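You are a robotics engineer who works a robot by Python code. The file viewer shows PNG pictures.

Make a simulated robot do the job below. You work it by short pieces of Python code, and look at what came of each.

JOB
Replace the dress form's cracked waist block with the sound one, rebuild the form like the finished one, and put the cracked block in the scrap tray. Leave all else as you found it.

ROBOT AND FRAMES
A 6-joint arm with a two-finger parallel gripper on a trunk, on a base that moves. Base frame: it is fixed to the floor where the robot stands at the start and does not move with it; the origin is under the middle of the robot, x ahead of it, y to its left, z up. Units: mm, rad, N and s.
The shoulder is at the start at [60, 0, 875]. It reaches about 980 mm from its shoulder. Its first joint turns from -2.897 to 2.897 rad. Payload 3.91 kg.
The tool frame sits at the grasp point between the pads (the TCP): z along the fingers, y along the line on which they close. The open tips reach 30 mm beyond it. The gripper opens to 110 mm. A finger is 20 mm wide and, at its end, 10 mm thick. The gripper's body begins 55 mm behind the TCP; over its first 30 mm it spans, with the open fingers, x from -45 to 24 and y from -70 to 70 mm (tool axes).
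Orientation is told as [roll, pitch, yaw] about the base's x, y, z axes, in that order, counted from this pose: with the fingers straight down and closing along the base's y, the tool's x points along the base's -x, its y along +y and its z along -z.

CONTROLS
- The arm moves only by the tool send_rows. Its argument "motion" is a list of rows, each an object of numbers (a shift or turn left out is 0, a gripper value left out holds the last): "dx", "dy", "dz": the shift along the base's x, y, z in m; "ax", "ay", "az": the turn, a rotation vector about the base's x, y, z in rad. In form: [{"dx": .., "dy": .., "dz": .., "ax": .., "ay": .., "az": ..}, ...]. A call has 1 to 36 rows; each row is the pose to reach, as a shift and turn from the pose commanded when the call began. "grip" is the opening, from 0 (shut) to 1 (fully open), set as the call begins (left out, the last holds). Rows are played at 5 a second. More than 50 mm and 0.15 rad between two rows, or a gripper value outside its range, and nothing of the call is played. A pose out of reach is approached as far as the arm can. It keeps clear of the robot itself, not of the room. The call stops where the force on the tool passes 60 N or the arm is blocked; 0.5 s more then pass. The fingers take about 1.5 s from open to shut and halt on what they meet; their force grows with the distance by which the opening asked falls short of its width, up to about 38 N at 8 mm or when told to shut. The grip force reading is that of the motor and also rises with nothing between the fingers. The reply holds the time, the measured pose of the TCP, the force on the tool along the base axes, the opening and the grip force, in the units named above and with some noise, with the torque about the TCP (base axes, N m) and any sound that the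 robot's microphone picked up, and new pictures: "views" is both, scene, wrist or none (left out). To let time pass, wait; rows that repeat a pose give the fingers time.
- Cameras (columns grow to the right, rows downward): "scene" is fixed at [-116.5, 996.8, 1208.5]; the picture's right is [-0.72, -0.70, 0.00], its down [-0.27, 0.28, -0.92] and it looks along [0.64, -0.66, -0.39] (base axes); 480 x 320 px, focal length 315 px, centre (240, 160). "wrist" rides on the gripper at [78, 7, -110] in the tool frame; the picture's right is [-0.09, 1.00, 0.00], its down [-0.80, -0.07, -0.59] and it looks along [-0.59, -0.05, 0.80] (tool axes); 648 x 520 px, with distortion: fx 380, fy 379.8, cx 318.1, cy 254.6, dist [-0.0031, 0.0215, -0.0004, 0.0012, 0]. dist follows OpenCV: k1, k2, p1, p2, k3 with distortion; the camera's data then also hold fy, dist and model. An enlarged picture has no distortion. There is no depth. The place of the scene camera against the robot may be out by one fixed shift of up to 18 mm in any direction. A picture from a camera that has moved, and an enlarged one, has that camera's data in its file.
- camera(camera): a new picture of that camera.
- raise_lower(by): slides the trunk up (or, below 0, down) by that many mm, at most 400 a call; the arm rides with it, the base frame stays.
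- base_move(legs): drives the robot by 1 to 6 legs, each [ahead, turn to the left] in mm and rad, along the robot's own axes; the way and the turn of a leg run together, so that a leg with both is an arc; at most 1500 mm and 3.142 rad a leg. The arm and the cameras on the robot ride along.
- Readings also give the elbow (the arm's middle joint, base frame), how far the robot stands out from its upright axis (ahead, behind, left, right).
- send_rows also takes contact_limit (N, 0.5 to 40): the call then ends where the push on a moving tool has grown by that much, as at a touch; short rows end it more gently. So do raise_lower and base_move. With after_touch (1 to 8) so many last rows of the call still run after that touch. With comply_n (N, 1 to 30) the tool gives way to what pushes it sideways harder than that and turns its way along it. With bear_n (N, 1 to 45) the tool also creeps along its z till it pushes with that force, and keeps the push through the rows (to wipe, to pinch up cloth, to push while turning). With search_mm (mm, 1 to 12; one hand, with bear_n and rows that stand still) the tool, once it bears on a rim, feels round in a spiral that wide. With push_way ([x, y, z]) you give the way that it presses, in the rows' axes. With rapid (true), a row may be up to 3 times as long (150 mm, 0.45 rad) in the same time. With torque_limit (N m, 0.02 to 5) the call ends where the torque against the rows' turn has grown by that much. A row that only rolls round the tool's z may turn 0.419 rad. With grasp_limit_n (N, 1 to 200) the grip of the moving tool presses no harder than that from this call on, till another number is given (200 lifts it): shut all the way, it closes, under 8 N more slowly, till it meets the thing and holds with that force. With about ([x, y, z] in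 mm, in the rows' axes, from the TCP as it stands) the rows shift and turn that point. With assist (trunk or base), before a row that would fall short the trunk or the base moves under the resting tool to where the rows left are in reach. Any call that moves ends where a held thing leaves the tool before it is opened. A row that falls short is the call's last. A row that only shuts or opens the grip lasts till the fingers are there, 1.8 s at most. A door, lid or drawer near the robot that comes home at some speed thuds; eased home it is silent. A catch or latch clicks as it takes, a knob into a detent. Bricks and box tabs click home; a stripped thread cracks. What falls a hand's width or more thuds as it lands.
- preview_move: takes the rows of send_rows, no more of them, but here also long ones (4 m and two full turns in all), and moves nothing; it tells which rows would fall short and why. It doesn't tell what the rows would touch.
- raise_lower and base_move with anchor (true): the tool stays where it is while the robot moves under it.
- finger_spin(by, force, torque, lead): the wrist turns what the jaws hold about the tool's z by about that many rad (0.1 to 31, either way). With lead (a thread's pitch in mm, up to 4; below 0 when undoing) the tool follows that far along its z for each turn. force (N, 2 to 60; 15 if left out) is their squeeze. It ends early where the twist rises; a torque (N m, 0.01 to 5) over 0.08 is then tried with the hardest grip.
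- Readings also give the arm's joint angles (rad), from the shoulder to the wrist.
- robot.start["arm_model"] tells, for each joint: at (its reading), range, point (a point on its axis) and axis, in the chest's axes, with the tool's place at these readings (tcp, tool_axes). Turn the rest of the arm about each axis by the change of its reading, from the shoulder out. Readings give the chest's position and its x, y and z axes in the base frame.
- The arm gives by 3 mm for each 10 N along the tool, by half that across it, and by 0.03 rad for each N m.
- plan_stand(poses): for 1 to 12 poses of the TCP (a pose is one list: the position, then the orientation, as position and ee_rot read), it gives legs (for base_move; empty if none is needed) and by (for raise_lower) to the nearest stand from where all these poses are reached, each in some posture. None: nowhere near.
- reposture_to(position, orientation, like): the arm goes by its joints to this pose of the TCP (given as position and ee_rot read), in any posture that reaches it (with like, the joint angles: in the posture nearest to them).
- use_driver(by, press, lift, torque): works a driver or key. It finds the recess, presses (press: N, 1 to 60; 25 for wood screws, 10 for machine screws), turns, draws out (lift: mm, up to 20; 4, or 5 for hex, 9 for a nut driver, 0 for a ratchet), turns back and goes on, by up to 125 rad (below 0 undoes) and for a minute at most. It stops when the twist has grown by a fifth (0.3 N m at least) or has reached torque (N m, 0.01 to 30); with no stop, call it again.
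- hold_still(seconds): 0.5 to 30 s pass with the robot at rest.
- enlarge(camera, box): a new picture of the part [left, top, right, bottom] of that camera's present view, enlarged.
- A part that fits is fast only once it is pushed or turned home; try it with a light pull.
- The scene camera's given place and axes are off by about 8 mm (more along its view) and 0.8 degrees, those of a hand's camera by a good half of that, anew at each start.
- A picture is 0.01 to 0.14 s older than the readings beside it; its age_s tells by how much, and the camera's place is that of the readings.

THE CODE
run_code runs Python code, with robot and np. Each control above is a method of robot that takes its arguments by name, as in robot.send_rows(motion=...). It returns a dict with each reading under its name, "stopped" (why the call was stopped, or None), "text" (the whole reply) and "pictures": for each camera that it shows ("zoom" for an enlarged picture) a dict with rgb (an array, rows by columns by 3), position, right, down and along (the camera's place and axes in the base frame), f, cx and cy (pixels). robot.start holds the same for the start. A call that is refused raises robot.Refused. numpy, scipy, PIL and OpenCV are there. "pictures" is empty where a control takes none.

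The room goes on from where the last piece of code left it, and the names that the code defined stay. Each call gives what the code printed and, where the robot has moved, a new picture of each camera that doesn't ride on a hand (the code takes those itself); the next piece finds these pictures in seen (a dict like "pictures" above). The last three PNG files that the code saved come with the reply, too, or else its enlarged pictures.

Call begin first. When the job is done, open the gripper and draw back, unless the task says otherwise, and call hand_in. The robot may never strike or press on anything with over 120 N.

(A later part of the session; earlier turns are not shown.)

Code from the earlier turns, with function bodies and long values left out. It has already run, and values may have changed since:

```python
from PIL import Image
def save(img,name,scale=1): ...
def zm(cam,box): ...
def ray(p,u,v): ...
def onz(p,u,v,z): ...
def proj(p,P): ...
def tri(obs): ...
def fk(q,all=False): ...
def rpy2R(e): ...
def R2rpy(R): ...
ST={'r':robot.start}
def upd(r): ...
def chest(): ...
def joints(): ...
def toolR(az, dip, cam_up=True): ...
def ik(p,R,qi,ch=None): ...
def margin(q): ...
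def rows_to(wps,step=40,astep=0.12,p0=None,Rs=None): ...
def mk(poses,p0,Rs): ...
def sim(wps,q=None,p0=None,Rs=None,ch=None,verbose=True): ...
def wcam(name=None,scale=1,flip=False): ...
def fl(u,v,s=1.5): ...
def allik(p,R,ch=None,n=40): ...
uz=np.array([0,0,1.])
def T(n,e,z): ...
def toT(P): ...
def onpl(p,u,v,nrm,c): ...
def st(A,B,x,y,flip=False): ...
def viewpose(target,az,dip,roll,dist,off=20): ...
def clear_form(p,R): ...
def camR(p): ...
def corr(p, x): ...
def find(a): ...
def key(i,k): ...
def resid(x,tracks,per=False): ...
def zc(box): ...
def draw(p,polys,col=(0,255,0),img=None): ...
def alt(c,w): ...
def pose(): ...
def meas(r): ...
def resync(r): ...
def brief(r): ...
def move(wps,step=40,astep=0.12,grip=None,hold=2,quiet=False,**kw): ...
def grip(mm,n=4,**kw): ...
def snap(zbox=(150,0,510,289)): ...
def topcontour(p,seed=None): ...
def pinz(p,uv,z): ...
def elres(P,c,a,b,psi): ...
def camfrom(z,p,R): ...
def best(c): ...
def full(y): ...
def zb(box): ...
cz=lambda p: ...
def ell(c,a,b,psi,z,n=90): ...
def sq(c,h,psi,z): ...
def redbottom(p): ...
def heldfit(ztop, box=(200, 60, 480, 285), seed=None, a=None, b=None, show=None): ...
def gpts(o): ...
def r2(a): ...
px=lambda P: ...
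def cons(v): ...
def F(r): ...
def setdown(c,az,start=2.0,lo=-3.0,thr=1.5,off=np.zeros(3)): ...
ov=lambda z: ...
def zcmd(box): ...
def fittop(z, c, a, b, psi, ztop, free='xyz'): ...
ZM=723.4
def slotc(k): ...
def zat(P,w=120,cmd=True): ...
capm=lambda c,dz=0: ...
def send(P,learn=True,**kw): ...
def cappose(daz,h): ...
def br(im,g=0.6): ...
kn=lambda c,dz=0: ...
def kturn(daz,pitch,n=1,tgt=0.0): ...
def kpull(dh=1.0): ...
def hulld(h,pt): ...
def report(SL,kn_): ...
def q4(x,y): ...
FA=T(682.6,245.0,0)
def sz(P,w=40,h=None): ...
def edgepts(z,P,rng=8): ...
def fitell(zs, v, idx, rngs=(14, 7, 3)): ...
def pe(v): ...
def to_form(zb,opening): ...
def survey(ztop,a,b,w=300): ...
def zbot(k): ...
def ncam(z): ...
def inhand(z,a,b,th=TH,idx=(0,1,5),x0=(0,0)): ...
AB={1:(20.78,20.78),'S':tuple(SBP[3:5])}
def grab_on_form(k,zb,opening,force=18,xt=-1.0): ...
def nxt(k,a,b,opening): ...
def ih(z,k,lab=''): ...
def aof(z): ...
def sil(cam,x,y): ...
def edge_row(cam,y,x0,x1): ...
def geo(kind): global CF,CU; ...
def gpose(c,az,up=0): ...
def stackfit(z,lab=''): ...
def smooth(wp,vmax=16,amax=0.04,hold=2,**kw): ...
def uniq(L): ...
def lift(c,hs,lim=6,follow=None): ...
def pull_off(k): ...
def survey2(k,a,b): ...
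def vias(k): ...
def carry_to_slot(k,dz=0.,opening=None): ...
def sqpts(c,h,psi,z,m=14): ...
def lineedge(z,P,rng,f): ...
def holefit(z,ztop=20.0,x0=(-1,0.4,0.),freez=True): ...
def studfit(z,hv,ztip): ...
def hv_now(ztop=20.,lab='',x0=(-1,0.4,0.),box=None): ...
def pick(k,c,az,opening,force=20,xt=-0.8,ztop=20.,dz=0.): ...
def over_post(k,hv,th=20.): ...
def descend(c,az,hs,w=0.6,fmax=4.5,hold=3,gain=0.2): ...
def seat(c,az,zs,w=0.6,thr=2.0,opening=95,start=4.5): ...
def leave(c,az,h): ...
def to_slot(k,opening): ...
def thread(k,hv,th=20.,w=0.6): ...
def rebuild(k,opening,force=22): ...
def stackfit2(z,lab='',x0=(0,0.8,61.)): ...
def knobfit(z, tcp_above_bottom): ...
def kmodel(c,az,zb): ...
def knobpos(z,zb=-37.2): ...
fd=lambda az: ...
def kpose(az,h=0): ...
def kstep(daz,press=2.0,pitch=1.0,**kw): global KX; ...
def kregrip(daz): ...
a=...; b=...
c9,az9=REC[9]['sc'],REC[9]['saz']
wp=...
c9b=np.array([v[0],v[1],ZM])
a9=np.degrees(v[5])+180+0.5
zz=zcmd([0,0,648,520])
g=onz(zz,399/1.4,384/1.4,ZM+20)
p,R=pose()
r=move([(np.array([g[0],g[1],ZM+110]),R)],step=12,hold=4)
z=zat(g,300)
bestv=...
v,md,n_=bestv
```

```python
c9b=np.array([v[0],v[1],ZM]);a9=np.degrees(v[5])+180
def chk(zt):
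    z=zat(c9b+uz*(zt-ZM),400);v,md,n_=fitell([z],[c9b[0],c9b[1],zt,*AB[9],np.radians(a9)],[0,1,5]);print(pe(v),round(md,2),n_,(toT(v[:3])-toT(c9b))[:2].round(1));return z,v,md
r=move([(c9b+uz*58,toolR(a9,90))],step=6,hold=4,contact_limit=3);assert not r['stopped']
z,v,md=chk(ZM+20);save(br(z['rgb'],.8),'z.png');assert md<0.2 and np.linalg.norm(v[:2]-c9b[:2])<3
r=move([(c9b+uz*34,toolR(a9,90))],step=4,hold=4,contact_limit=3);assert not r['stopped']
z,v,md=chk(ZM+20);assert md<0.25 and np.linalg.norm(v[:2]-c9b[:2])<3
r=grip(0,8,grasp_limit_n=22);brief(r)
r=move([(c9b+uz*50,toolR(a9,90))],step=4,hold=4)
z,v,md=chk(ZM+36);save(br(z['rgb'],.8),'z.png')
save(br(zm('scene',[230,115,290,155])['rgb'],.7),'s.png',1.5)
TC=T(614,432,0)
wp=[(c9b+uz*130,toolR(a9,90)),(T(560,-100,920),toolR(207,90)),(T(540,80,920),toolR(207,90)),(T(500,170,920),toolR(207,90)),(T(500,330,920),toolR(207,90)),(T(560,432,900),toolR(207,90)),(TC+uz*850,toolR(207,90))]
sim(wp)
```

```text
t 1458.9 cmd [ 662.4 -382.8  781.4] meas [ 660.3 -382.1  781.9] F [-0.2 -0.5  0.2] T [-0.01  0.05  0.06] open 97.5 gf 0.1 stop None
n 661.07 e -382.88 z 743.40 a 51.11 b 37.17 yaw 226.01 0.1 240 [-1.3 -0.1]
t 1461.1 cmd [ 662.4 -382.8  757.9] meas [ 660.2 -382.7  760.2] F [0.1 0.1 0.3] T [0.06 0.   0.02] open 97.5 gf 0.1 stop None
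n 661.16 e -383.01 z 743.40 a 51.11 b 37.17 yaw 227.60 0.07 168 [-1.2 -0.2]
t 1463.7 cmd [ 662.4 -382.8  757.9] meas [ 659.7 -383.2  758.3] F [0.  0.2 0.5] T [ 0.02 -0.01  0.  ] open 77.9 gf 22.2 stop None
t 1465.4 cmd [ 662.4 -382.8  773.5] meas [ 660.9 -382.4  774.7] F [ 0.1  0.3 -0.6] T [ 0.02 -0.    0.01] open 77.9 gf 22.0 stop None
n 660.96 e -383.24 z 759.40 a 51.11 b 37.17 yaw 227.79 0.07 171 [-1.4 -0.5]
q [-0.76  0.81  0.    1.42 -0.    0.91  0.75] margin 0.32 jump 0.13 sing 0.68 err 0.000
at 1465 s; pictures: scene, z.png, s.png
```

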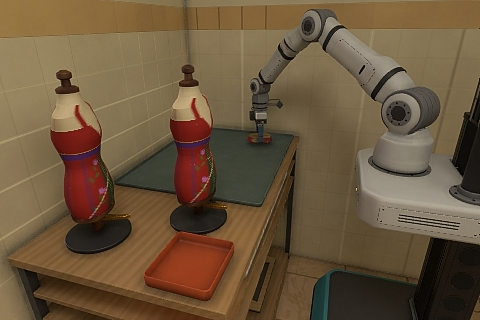

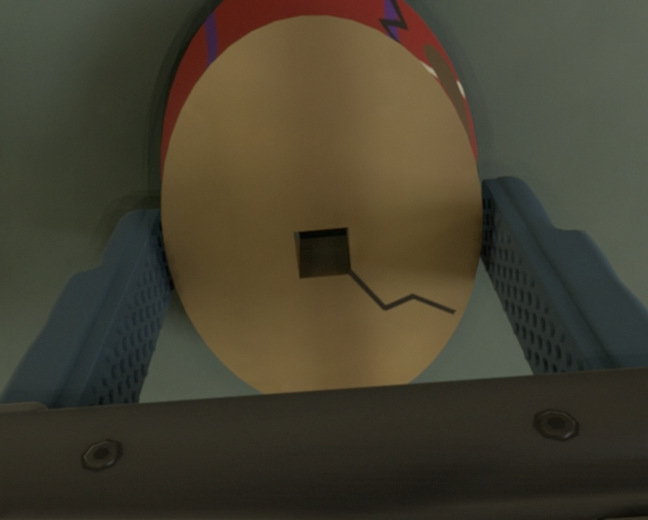

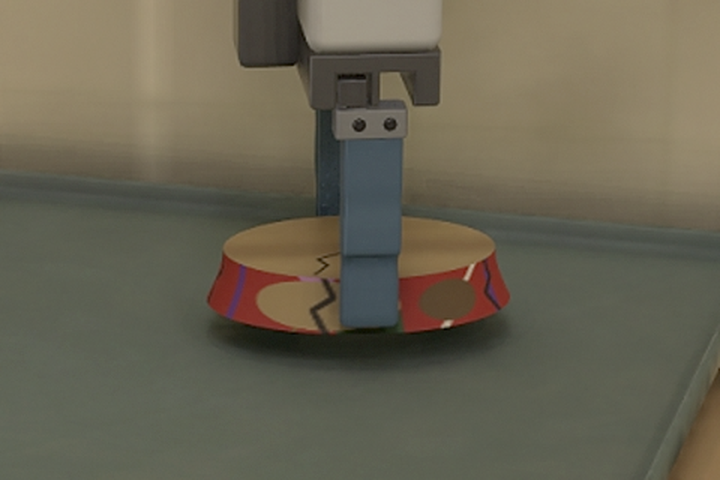

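```python
wp=[(c9b+uz*130,toolR(a9,90)),(T(570,-100,920),toolR(207,90)),(T(550,60,920),toolR(207,90)),(T(515,160,920),toolR(207,90)),(T(515,340,920),toolR(207,90)),(T(560,432,900),toolR(207,90)),(TC+uz*850,toolR(207,90))]
sim(wp)
r=move(wp,step=20,astep=0.06,hold=4);assert not r['stopped']
z=zcmd([0,0,648,520])
rim=np.array([T(540,354,746),T(540,511,746),T(688,511,746),T(688,354,746),T(540,354,746)])
save(br(draw(z,[rim]),.8),'z.png',1.3)
save(br(zm('scene',[115,150,295,310])['rgb'],.8),'s.png',2)
```

```text
q [-0.76  0.81  0.    1.42 -0.    0.91  0.75] margin 0.34 jump 0.13 sing 0.69 err 0.000
t 1477.5 cmd [614.  432.  850.1] meas [612.6 430.4 851.2] F [ 0.1  0.  -0.6] T [-0.01 -0.02 -0.01] open 77.9 gf 22.5 stop None
at 1478 s; pictures: scene, z.png, s.png
```

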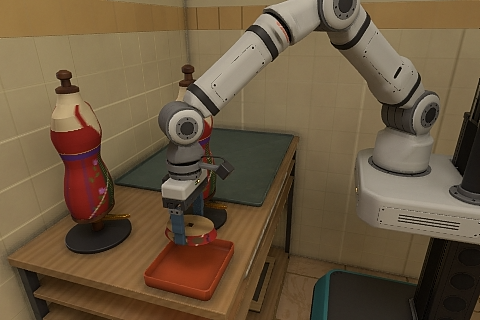

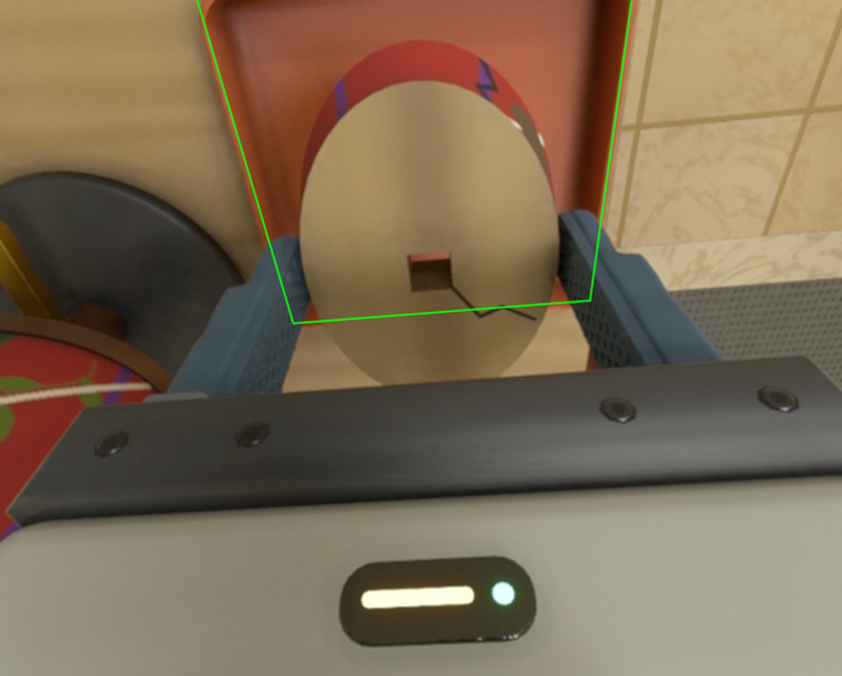

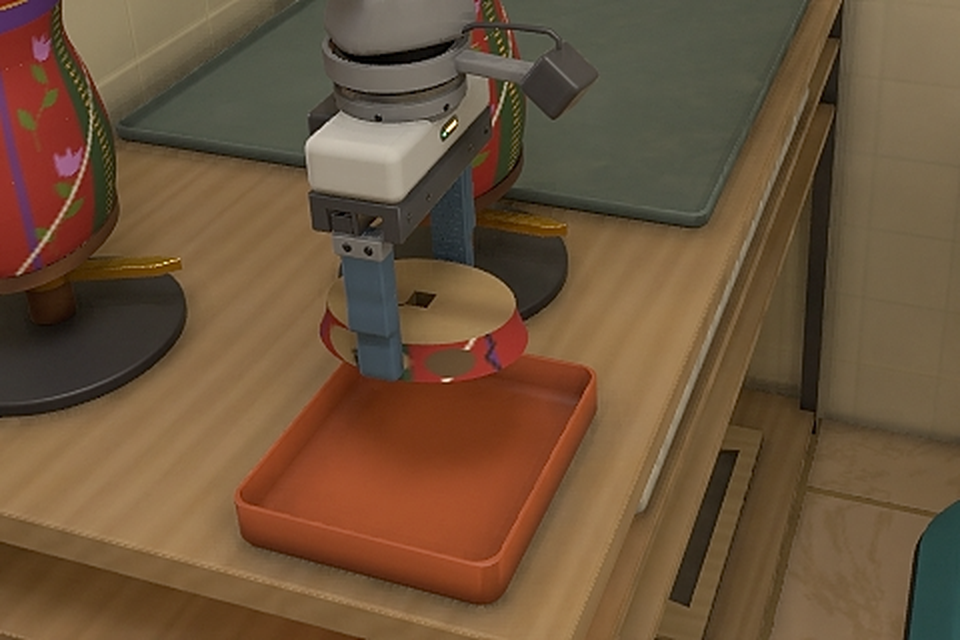

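```python
TC=T(616,433,0);Rt=toolR(207,90)
r=move([(TC+uz*790,Rt),(TC+uz*766,Rt)],step=5,hold=4,contact_limit=3);assert not r['stopped']
f0=F(r);out=[]
for h in np.arange(765,750,-0.75):
    r=send([(TC+uz*h,Rt)]*4,learn=False,views='none');d=F(r)-f0;out.append((float(h),float(d[2].round(1))))
    if d[2]>1.5:break
print(out);assert d[2]>1.5
s1=zm('scene',[130,205,250,305])
r=grip(92,6);brief(r)
r=move([(TC+uz*(h+40),Rt)],step=5,hold=0,contact_limit=3);assert not r['stopped']
r=move([(TC+uz*880,Rt),(T(540,432,960),Rt)],step=15,hold=3,grip=92/110)
save(br(zcmd([100,0,560,369])['rgb'],.8),'z.png',1.2)
save(br(np.hstack([s1['rgb'],zm('scene',[130,205,250,305])['rgb']]),.8),'s.png',1.4)
```

```text
t 1482.1 cmd [616. 433. 766.] meas [614.  431.9 766.6] F [-0.2  0.  -0.7] T [ 0.01  0.05 -0.01] open 77.5 gf 22.1 stop None
[(765.0, 0.5), (764.25, -0.0), (763.5, 0.3), (762.75, 0.4), (762.0, -0.1), (761.25, -0.2), (760.5, 0.5), (759.75, 0.1), (759.0, 0.2), (758.25, 0.2), (757.5, 3.6)]
t 1493.8 cmd [616.  433.  757.5] meas [613.9 433.4 757.3] F [-0.  -0.   0.5] T [ 0.01 -0.04 -0.04] open 92.0 gf 0.0 stop None
t 1495.8 cmd [616.  433.  797.5] meas [613.8 433.3 797. ] F [0.6 0.4 0.5] T [0.02 0.01 0.05] open 92.0 gf 0.1 stop None
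t 1499.2 cmd [540. 432. 960.] meas [537.8 432.8 960.1] F [-0.4  0.1 -0.2] T [-0.02  0.    0.  ] open 92.0 gf 0.0 stop None
at 1499 s; pictures: scene, z.png, s.png
```

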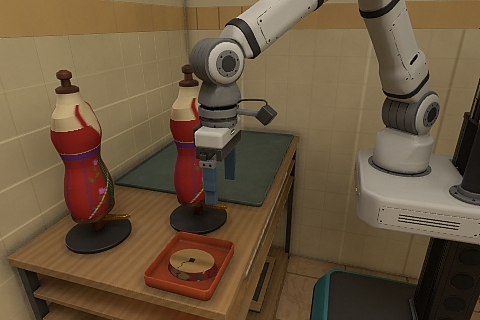

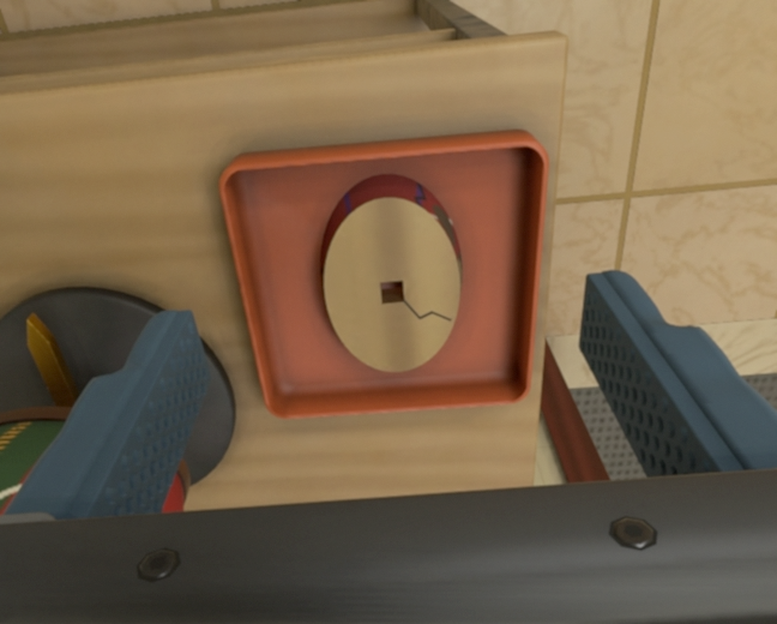

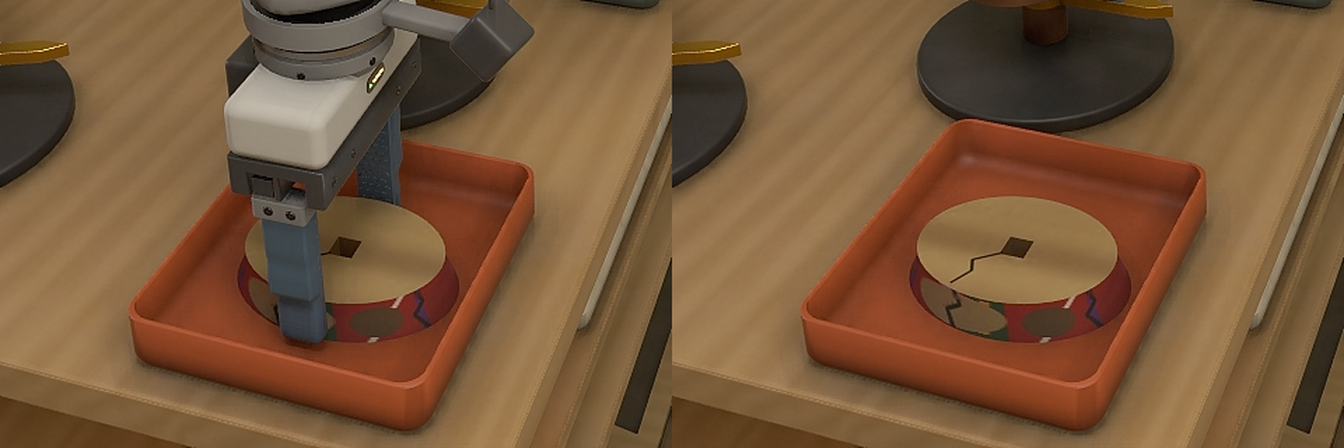

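```python
wp=[(T(490,400,1100),Rt),(T(470,200,1200),Rt),(T(520,-20,1170),Rt),(T(600,-60,1150),toolR(140,70)),viewpose(FA+uz*960,85,3,0,450)]
q,mm,jump,sing,err=sim(wp);print(toT(wp[-1][0]).round());assert mm>0.08 and sing>0.25 and err<1e-3
r=move(wp,step=25,astep=0.08,hold=3,grip=1.0)
save(br(zcmd([150,0,530,305])['rgb'],.8),'z.png',1.6)
a=zm('scene',[150,60,240,120]);b=zm('scene',[150,120,240,180]);c_=zm('scene',[150,180,240,240])
A2=np.vstack([a['rgb'],b['rgb'],c_['rgb']])
a=zm('scene',[35,65,140,135]);b=zm('scene',[35,135,140,205]);c_=zm('scene',[35,195,140,265])
B2_=np.vstack([a['rgb'],b['rgb'],c_['rgb']])
old=np.array(Image.open('forms.png').convert('RGB'))
save(np.hstack([B2_,A2,old[:,480:]]),'forms2.png')
```

```text
q [0.64 0.23 0.   2.5  1.47 1.56 0.41] margin 0.07 jump 0.11 sing 1.08 err 0.000
[ 514.  -13. 1052.]
Traceback (most recent call last):
  File "code121", line 3, in <module>
    q,mm,jump,sing,err=sim(wp);print(toT(wp[-1][0]).round());assert mm>0.08 and sing>0.25 and err<1e-3
                                                                    ^^^^^^^^^^^^^^^^^^^^^^^^^^^^^^^^^^
AssertionError
at 1499 s; pictures: none, as the robot has not moved
```

```python
wp[-1]=viewpose(FA+uz*960,95,5,0,440)
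q,mm,jump,sing,err=sim(wp);print(toT(wp[-1][0]).round());assert mm>0.08 and sing>0.25 and err<1e-3
r=move(wp,step=25,astep=0.08,hold=3,grip=1.0)
save(br(zcmd([150,0,530,305])['rgb'],.8),'z.png',1.6)
a=zm('scene',[150,60,240,120]);b=zm('scene',[150,120,240,180]);c_=zm('scene',[150,180,240,240])
A2=np.vstack([a['rgb'],b['rgb'],c_['rgb']])
a=zm('scene',[35,65,140,135]);b=zm('scene',[35,135,140,205]);c_=zm('scene',[35,195,140,265])
B2_=np.vstack([a['rgb'],b['rgb'],c_['rgb']])
old=np.array(Image.open('forms.png').convert('RGB'))
save(np.hstack([B2_,A2,old[:,480:]]),'forms2.png')
```

```text
q [0.57 0.34 0.   2.24 1.36 1.6  0.55] margin 0.33 jump 0.11 sing 1.08 err 0.000
[ 566.  -27. 1059.]
t 1512.1 cmd [ 566.2  -27.2 1058.7] meas [ 564.7  -27.6 1058.7] F [ 0.2  0.2 -0.1] T [0.   0.07 0.  ] open 109.9 gf 0.0 stop None
at 1512 s; pictures: scene, z.png, forms2.png
```

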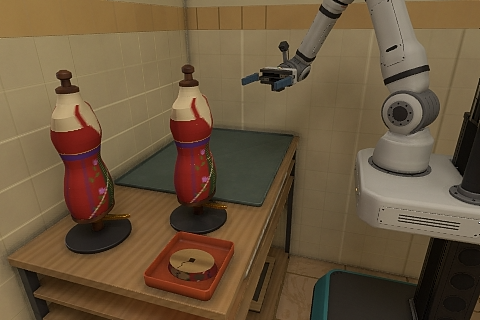

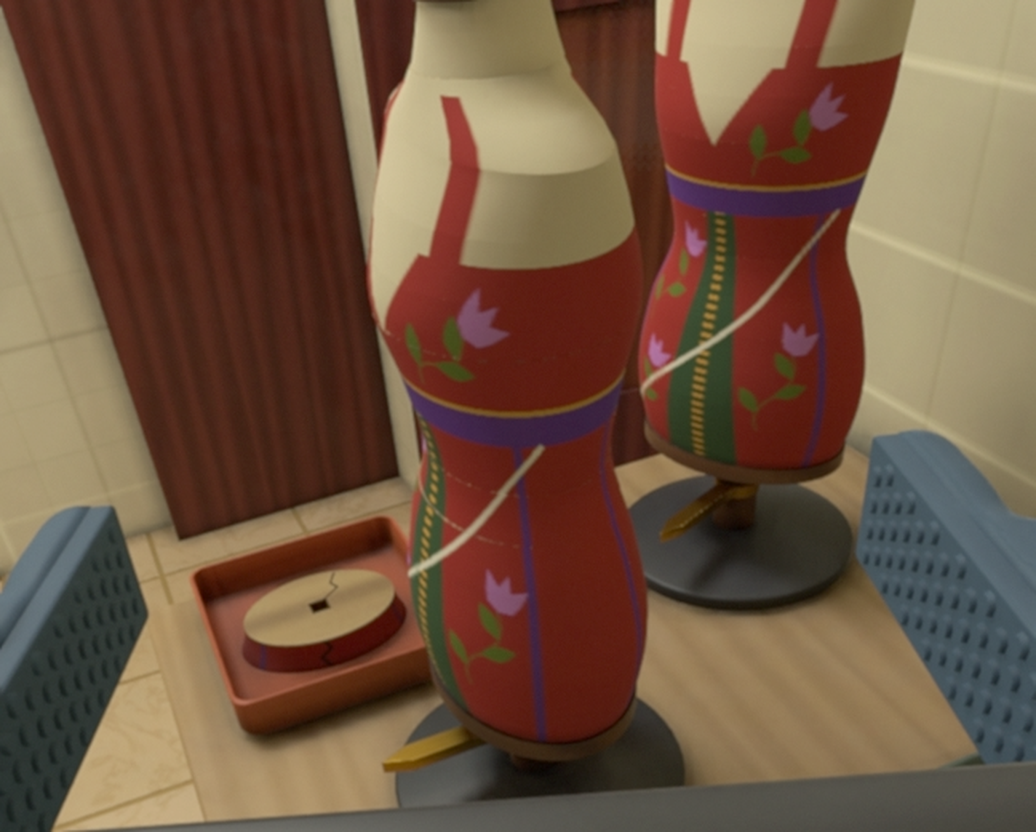

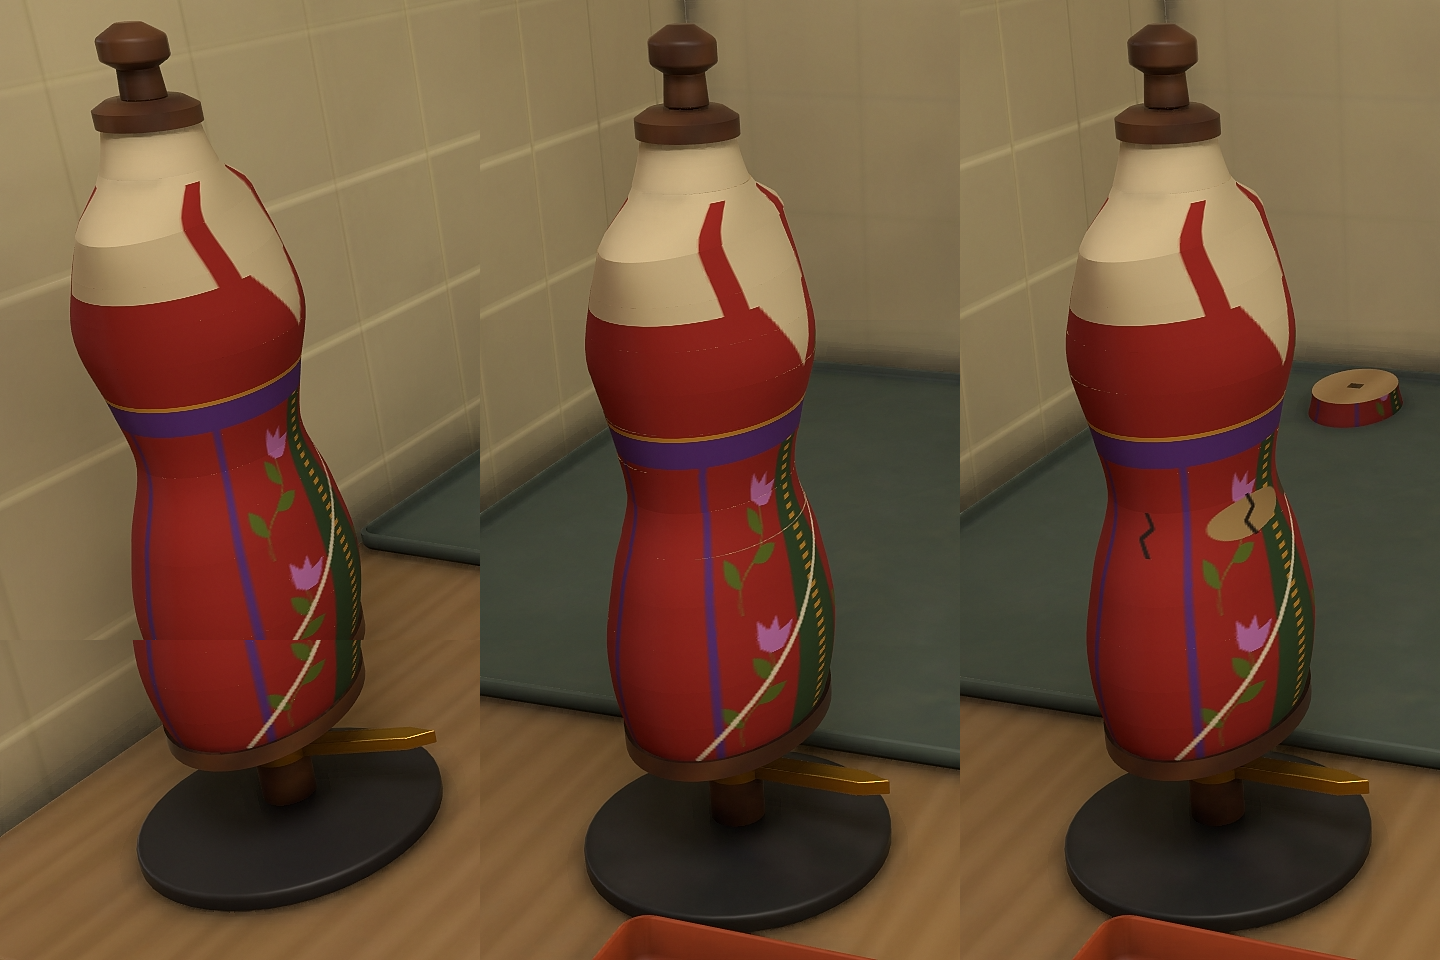

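Request:
hand_in()

```text
Handed in.
```

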